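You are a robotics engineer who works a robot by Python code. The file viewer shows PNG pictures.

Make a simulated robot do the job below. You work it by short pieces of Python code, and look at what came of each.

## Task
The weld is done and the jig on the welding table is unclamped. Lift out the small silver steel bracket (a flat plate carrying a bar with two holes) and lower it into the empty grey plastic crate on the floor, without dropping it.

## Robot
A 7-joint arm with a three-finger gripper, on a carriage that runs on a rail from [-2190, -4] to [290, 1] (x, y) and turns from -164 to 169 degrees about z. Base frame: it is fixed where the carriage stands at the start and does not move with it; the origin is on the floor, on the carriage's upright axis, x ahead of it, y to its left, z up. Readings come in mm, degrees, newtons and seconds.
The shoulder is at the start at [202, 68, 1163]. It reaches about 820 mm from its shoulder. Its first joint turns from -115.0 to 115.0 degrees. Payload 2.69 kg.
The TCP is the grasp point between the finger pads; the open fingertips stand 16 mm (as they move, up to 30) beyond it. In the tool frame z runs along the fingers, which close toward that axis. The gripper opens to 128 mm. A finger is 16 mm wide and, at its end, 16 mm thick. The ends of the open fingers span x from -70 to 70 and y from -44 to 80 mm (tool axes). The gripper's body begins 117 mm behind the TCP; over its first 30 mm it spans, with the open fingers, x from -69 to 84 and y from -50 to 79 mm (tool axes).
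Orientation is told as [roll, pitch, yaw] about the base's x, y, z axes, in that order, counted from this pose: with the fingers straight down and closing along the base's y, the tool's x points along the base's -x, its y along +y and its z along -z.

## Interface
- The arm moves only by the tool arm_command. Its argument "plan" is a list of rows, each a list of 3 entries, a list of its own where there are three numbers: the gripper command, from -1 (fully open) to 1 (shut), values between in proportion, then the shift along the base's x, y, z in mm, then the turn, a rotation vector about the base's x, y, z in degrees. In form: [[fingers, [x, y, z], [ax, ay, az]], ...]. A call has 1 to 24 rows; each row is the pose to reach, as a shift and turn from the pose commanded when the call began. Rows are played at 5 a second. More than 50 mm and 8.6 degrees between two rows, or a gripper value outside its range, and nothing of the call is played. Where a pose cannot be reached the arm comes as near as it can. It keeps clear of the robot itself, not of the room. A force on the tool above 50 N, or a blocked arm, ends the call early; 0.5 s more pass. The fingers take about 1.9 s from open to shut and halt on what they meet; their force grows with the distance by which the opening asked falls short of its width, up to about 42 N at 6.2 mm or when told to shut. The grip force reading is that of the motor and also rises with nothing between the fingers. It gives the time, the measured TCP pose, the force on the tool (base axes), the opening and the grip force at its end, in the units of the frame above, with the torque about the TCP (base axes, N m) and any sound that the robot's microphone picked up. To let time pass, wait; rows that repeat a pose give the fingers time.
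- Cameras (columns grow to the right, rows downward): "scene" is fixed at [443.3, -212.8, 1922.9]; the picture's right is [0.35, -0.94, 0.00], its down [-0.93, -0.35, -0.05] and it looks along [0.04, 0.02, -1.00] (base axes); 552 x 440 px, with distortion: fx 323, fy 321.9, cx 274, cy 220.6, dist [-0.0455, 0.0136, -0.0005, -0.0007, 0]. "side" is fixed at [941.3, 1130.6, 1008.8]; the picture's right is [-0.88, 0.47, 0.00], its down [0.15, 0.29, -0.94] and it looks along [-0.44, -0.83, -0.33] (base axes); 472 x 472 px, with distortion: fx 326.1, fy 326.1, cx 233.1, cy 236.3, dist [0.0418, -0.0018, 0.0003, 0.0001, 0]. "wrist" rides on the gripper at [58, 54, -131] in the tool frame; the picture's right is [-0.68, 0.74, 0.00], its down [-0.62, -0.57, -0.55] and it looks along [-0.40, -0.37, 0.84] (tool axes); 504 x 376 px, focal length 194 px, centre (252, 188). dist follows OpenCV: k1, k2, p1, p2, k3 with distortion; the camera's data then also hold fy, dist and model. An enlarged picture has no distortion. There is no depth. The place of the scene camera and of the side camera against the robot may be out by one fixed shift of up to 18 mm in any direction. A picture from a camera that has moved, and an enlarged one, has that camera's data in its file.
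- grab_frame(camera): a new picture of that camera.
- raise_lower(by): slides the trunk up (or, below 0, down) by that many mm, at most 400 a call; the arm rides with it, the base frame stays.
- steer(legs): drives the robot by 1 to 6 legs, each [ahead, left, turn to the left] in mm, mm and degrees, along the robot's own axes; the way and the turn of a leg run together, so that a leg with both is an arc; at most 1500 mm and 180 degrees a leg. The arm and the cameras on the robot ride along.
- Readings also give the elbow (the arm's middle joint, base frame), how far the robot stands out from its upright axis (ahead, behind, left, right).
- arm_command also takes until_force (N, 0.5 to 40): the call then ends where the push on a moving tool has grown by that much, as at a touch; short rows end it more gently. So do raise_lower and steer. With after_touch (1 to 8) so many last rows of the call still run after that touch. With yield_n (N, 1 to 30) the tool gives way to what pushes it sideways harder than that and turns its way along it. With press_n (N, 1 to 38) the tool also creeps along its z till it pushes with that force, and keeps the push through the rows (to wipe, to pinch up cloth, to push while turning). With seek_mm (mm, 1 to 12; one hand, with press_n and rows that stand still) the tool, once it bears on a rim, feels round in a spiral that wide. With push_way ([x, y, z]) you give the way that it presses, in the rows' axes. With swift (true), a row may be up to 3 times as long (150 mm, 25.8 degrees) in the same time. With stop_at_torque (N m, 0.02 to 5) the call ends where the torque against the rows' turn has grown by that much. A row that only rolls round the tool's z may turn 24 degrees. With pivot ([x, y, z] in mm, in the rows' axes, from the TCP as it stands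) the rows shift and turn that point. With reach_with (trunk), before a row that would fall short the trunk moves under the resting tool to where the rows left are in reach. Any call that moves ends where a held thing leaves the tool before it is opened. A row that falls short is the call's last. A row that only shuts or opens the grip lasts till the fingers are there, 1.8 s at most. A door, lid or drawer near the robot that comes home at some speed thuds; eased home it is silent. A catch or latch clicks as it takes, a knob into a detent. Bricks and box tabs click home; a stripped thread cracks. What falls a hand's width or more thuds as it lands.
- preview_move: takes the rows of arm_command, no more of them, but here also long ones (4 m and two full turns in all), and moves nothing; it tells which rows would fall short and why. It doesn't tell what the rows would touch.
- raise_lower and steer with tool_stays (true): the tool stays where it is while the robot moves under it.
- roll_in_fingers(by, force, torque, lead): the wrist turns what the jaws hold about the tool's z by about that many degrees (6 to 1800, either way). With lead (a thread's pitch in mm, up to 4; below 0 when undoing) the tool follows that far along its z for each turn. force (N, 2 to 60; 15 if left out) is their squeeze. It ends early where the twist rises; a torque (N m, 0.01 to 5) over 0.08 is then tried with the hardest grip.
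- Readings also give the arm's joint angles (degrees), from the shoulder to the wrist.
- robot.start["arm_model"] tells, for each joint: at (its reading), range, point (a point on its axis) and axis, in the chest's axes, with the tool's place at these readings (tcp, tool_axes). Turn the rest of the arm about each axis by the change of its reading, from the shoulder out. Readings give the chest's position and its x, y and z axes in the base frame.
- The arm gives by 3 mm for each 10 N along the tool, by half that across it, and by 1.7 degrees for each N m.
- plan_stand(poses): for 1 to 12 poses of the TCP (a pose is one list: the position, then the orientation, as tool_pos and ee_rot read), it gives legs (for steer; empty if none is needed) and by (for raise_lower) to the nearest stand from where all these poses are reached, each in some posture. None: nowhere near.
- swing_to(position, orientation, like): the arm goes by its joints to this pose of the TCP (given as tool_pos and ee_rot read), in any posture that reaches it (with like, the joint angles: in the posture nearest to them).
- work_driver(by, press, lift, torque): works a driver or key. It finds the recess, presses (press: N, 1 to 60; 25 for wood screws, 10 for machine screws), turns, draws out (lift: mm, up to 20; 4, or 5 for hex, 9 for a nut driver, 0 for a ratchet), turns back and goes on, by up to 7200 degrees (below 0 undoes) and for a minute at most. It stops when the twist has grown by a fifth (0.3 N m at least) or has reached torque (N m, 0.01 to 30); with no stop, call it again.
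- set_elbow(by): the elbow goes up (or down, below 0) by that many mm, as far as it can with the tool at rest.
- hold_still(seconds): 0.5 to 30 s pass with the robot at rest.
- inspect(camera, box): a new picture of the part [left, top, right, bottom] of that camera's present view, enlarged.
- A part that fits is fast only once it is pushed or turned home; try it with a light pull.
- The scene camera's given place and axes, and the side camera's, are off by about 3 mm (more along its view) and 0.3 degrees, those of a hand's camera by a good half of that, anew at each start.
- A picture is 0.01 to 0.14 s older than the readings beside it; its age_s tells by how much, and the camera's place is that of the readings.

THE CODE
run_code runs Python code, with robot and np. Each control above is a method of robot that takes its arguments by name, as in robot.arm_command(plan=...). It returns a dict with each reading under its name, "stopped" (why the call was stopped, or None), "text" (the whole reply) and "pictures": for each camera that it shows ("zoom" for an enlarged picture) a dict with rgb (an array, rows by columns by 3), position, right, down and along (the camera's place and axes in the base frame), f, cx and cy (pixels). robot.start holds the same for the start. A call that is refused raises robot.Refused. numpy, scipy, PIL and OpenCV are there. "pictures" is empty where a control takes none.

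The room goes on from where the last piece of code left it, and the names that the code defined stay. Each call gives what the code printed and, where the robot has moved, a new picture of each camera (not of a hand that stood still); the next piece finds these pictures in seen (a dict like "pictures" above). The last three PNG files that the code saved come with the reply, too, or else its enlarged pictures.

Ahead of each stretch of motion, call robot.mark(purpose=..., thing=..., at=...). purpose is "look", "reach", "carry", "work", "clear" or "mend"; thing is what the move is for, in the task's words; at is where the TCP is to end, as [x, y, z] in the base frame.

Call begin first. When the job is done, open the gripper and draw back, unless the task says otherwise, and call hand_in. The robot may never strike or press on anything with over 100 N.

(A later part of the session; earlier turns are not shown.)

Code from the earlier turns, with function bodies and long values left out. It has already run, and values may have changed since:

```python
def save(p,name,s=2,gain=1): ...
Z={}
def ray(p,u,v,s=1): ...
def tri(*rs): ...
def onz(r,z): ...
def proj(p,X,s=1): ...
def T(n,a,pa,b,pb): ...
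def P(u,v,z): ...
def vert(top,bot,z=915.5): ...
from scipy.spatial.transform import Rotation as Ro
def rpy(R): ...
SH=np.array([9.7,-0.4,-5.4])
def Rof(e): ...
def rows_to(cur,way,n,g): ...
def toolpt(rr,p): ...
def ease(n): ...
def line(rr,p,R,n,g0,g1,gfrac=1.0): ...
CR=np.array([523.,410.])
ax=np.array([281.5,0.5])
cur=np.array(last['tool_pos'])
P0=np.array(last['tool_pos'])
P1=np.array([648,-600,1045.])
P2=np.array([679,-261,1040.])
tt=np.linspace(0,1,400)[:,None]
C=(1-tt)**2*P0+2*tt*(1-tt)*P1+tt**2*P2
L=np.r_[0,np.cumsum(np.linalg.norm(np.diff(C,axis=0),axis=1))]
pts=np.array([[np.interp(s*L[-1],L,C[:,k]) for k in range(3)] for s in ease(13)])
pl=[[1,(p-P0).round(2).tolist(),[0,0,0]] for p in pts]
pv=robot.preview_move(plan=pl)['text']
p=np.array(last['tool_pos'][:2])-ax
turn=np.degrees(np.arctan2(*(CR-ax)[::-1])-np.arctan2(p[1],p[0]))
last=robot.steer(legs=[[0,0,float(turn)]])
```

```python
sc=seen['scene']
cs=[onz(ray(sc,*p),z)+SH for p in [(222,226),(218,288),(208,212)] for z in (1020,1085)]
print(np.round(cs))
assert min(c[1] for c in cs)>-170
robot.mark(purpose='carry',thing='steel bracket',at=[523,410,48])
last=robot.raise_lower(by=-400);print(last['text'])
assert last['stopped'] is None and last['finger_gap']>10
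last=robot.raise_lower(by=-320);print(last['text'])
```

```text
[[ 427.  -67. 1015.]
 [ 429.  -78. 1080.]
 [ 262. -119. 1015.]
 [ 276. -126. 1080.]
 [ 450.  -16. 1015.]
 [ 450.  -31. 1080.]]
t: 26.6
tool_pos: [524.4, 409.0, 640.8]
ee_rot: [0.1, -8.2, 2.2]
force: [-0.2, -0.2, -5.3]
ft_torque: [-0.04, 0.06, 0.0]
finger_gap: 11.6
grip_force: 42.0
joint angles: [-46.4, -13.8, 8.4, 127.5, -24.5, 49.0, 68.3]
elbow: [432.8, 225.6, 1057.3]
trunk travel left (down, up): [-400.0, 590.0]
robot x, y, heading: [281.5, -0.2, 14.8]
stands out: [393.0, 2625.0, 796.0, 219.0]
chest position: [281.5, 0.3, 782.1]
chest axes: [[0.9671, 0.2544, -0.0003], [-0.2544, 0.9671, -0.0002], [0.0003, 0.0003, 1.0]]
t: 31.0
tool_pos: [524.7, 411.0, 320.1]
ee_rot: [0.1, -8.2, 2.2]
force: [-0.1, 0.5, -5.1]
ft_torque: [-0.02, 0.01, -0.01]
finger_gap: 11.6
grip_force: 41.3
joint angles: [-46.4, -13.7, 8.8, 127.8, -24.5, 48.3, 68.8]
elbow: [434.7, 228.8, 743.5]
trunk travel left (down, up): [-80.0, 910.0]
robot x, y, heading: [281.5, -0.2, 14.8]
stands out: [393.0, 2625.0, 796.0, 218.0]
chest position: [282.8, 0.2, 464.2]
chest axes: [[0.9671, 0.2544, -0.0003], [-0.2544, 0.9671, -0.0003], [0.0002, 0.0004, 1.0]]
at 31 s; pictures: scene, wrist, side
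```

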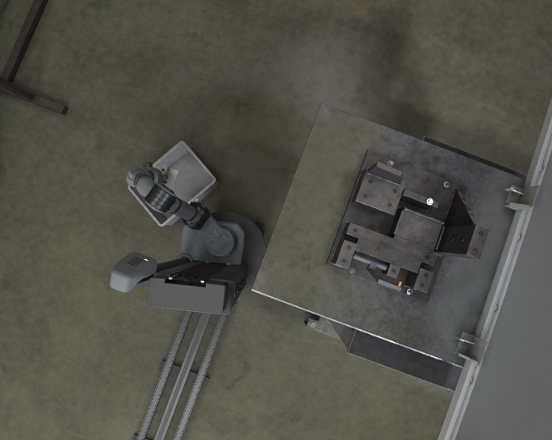

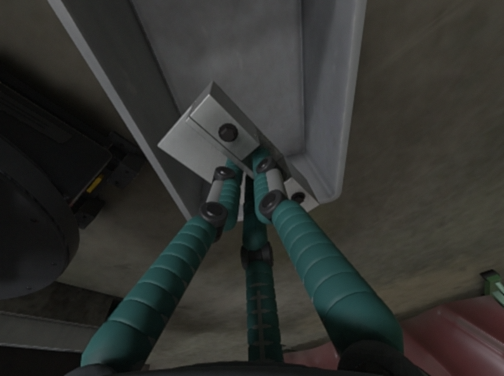

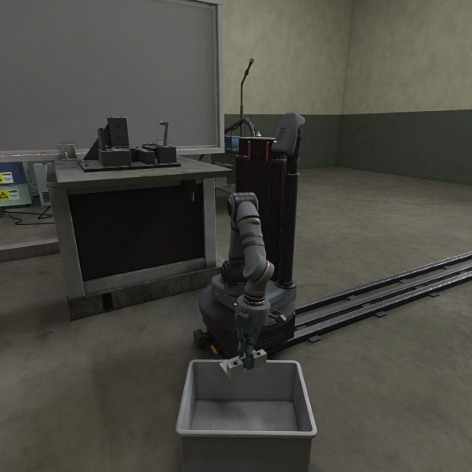

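```python
w=seen['wrist']
A=onz(ray(w,334,197),181);print('rim corner',A,'floor corner',tri(ray(w,303,152),ray(Z['wc'],641,567,2)))
assert np.linalg.norm(A[:2]-[751,439])<25
robot.mark(purpose='carry',thing='steel bracket',at=[524,410,47])
pl=line(last,[524,410,72],None,9,1,1)
pv=robot.preview_move(plan=pl+[[1,[0,0,-290],[0,0,0]]])['text'];print(pv)
assert 'every row' in pv
last=robot.arm_command(plan=pl);print(last['text'])
assert last['stopped'] is None
last=robot.arm_command(plan=[[1,[0,0,-3.0*(i+1)],[0,0,0]] for i in range(13)],until_force=5);print(last['text'])
Z['d5']=robot.inspect(camera='side',box=[165,320,325,471])['pictures']['zoom']
save(Z['d5'],'a.png',2,1.4)
```

```text
rim corner [754.8 440.1 181. ] floor corner (array([751.3, 435. ,   3. ]), [0.1, 0.1])
every row is in reach
t: 33.2
tool_pos: [523.1, 409.9, 70.9]
ee_rot: [0.1, -8.2, 2.3]
force: [-0.2, 0.5, -6.0]
ft_torque: [-0.03, 0.0, 0.0]
finger_gap: 11.6
grip_force: 41.9
joint angles: [-12.7, -61.9, 60.6, 115.2, -68.7, 10.3, 150.2]
elbow: [482.6, 355.5, 578.7]
joints allow a turn about the tool's z of: [100.0, -360.0]
trunk travel left (down, up): [-80.0, 910.0]
robot x, y, heading: [281.5, -0.2, 14.8]
stands out: [391.0, 2625.0, 796.0, 219.0]
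chest position: [281.7, 0.1, 467.2]
chest axes: [[0.9671, 0.2545, -0.0003], [-0.2545, 0.9671, -0.0004], [0.0002, 0.0004, 1.0]]
t: 35.8
tool_pos: [522.6, 408.3, 46.9]
ee_rot: [0.1, -8.2, 2.3]
force: [-1.0, -0.4, -5.9]
ft_torque: [-0.01, -0.02, -0.01]
finger_gap: 11.6
grip_force: 41.5
joint angles: [-9.4, -65.9, 65.7, 110.3, -69.3, 10.3, 151.5]
elbow: [483.3, 353.1, 555.9]
joints allow a turn about the tool's z of: [100.0, -360.0]
trunk travel left (down, up): [-85.0, 905.0]
robot x, y, heading: [281.5, -0.2, 14.8]
stands out: [391.0, 2625.0, 796.0, 219.0]
chest position: [281.8, 0.1, 467.4]
chest axes: [[0.9671, 0.2544, -0.0003], [-0.2544, 0.9671, -0.0003], [0.0002, 0.0004, 1.0]]
stopped in row 10: the force on the tool changed by as much as was asked; the commanded pose now lies on the row's line, as far along as the tool got
at 36 s; pictures: scene, wrist, side, a.png
```

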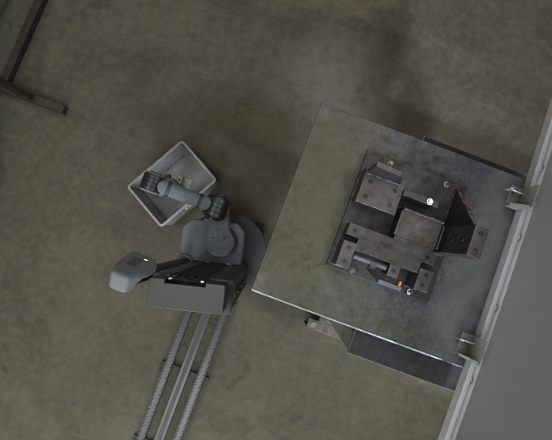

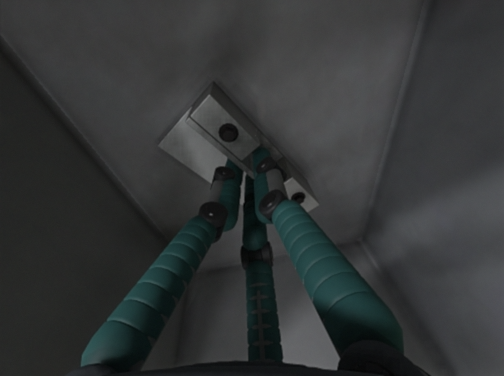

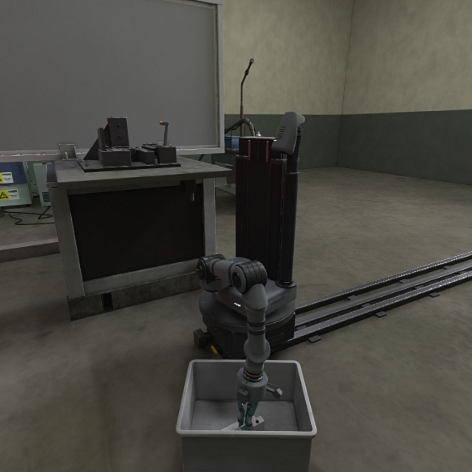

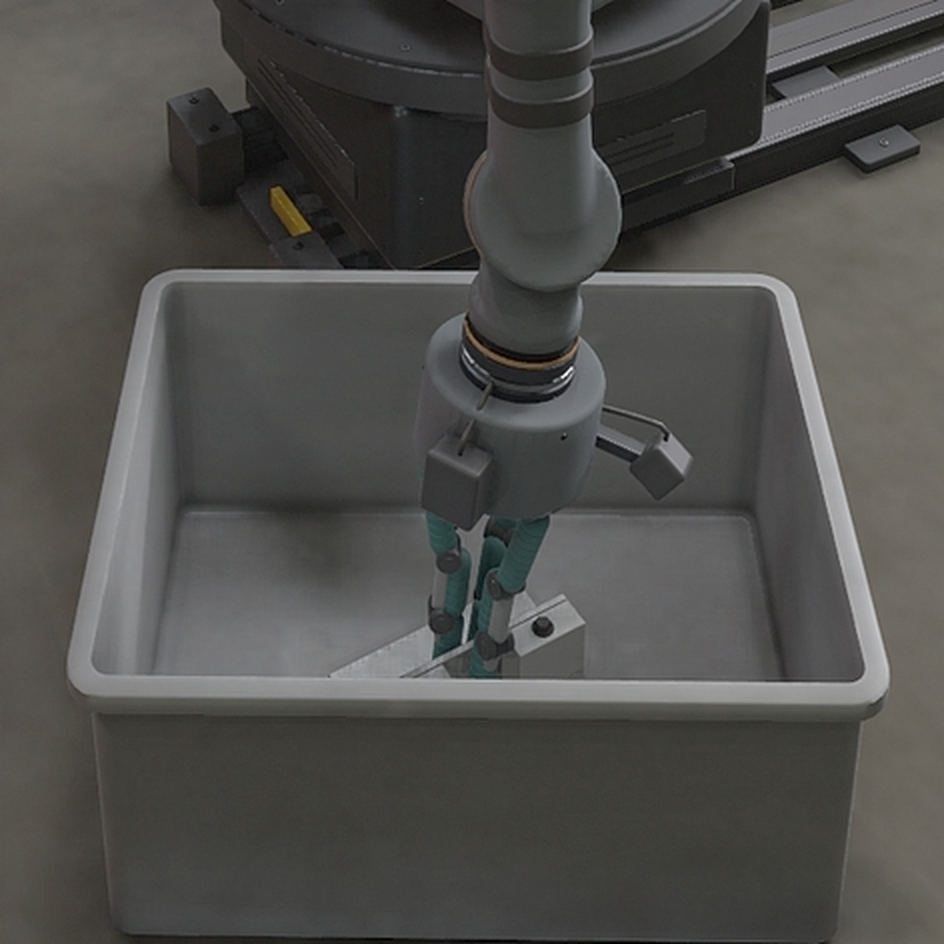

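```python
robot.mark(purpose='carry',thing='steel bracket',at=[523,409,45])
last=robot.arm_command(plan=[[1,[0,0,-1.3],[0,0,0]],[1,[0,0,-2.5],[0,0,0]]]);print(last['tool_pos'],last['force'],last['ft_torque'],last['stopped'])
if last['force'][2]>-3.5:
    robot.mark(purpose='clear',thing='steel bracket',at=[523,409,300])
    pl=[[0.35,[0,0,0],[0,0,0]]]
    n=9
    for i,s in enumerate(ease(n)):
        pl.append([float(max(-1,0.35-1.35*max(0,i)/6)),[0,0,round(255*s,2)],[0,0,0]])
    pv=robot.preview_move(plan=pl)['text'];print(pv)
    assert 'every row' in pv
    last=robot.arm_command(plan=pl);print(last['text'])
    save(robot.inspect(camera='side',box=[165,320,325,471])['pictures']['zoom'],'a.png',2,1.4)
    save(robot.inspect(camera='scene',box=[115,130,235,235])['pictures']['zoom'],'b.png',2,1.4)
    save(robot.inspect(camera='scene',box=[320,140,500,320])['pictures']['zoom'],'c.png',2,1.5)
```

```text
[523.6, 410.5, 47.0] [1.8, 1.9, 2.7] [-0.02, 0.23, -0.01] None
every row is in reach
t: 39.8
tool_pos: [522.7, 408.0, 300.0]
ee_rot: [0.0, -8.5, 2.4]
force: [0.2, -0.3, 0.4]
ft_torque: [-0.03, -0.01, -0.05]
finger_gap: 127.5
grip_force: 0.1
joint angles: [-41.7, -21.7, 12.4, 130.1, -24.8, 42.1, 76.0]
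elbow: [445.3, 242.4, 741.0]
joints allow a turn about the tool's z of: [110.0, -250.0]
trunk travel left (down, up): [-85.0, 905.0]
robot x, y, heading: [281.5, -0.2, 14.8]
stands out: [402.0, 2625.0, 796.0, 219.0]
chest position: [281.7, -0.0, 467.4]
chest axes: [[0.9671, 0.2544, 0.0], [-0.2544, 0.9671, 0.0], [0.0, 0.0, 1.0]]
at 40 s; pictures: scene, wrist, side, a.png, b.png, c.png
```

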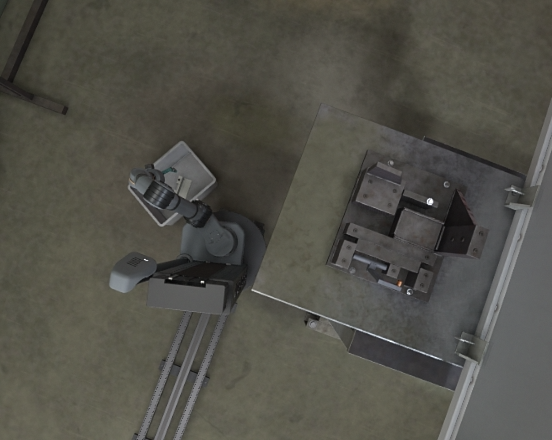

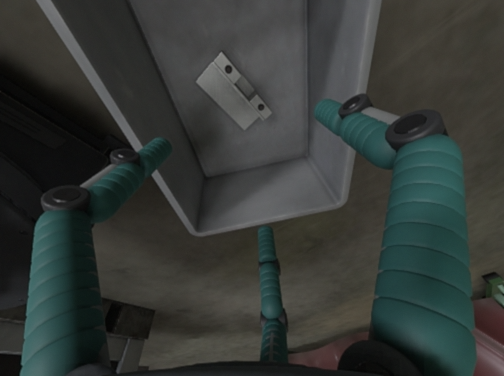

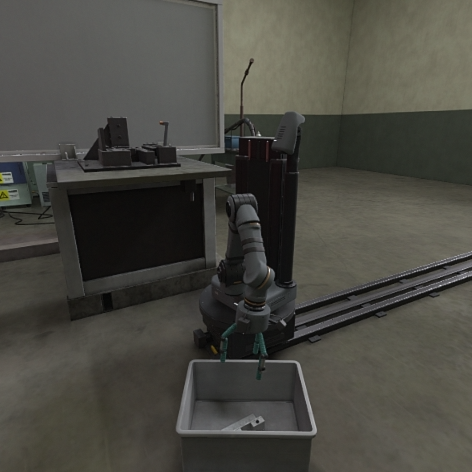

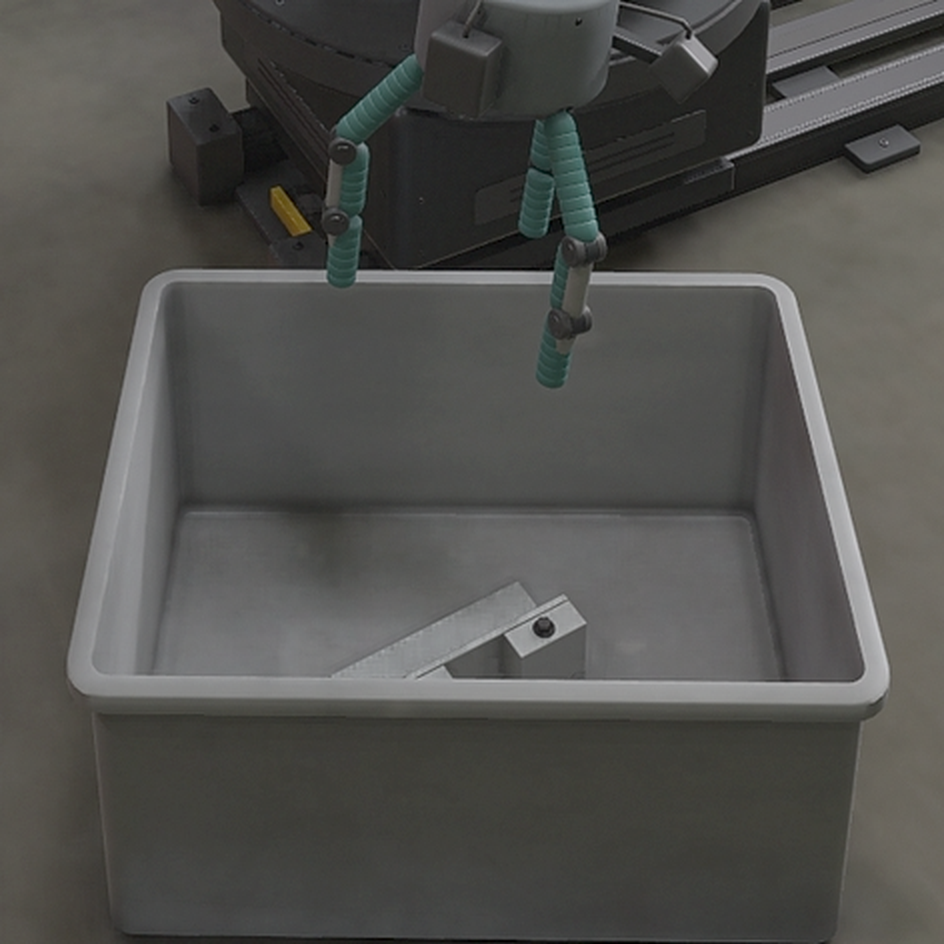

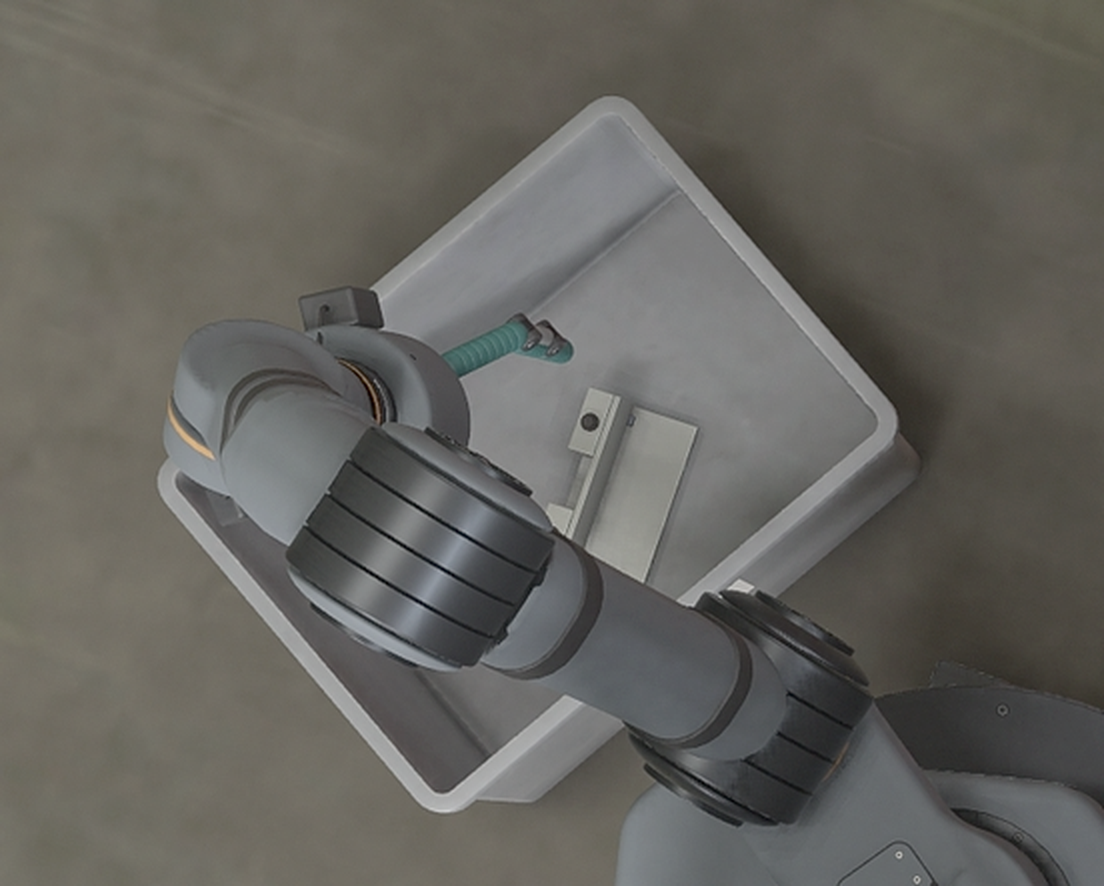

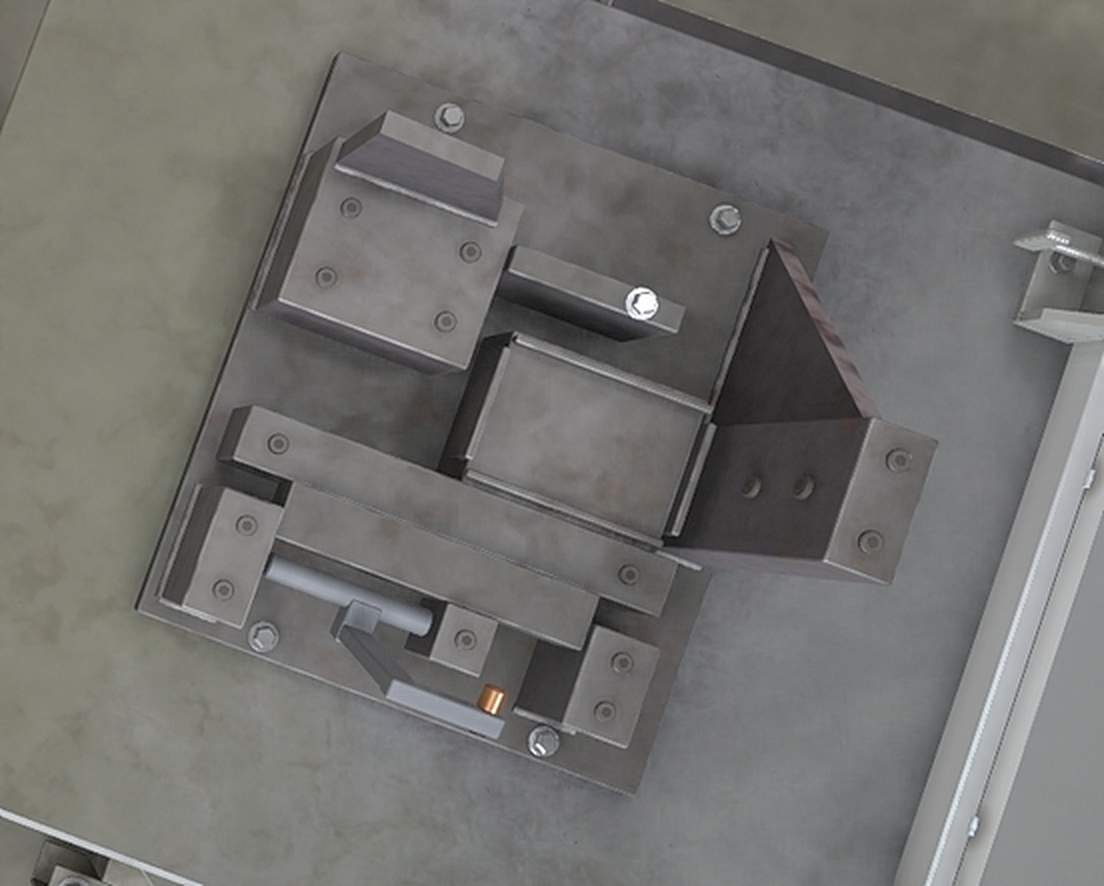

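Request:
hand_in()

```text
Handed in.
```

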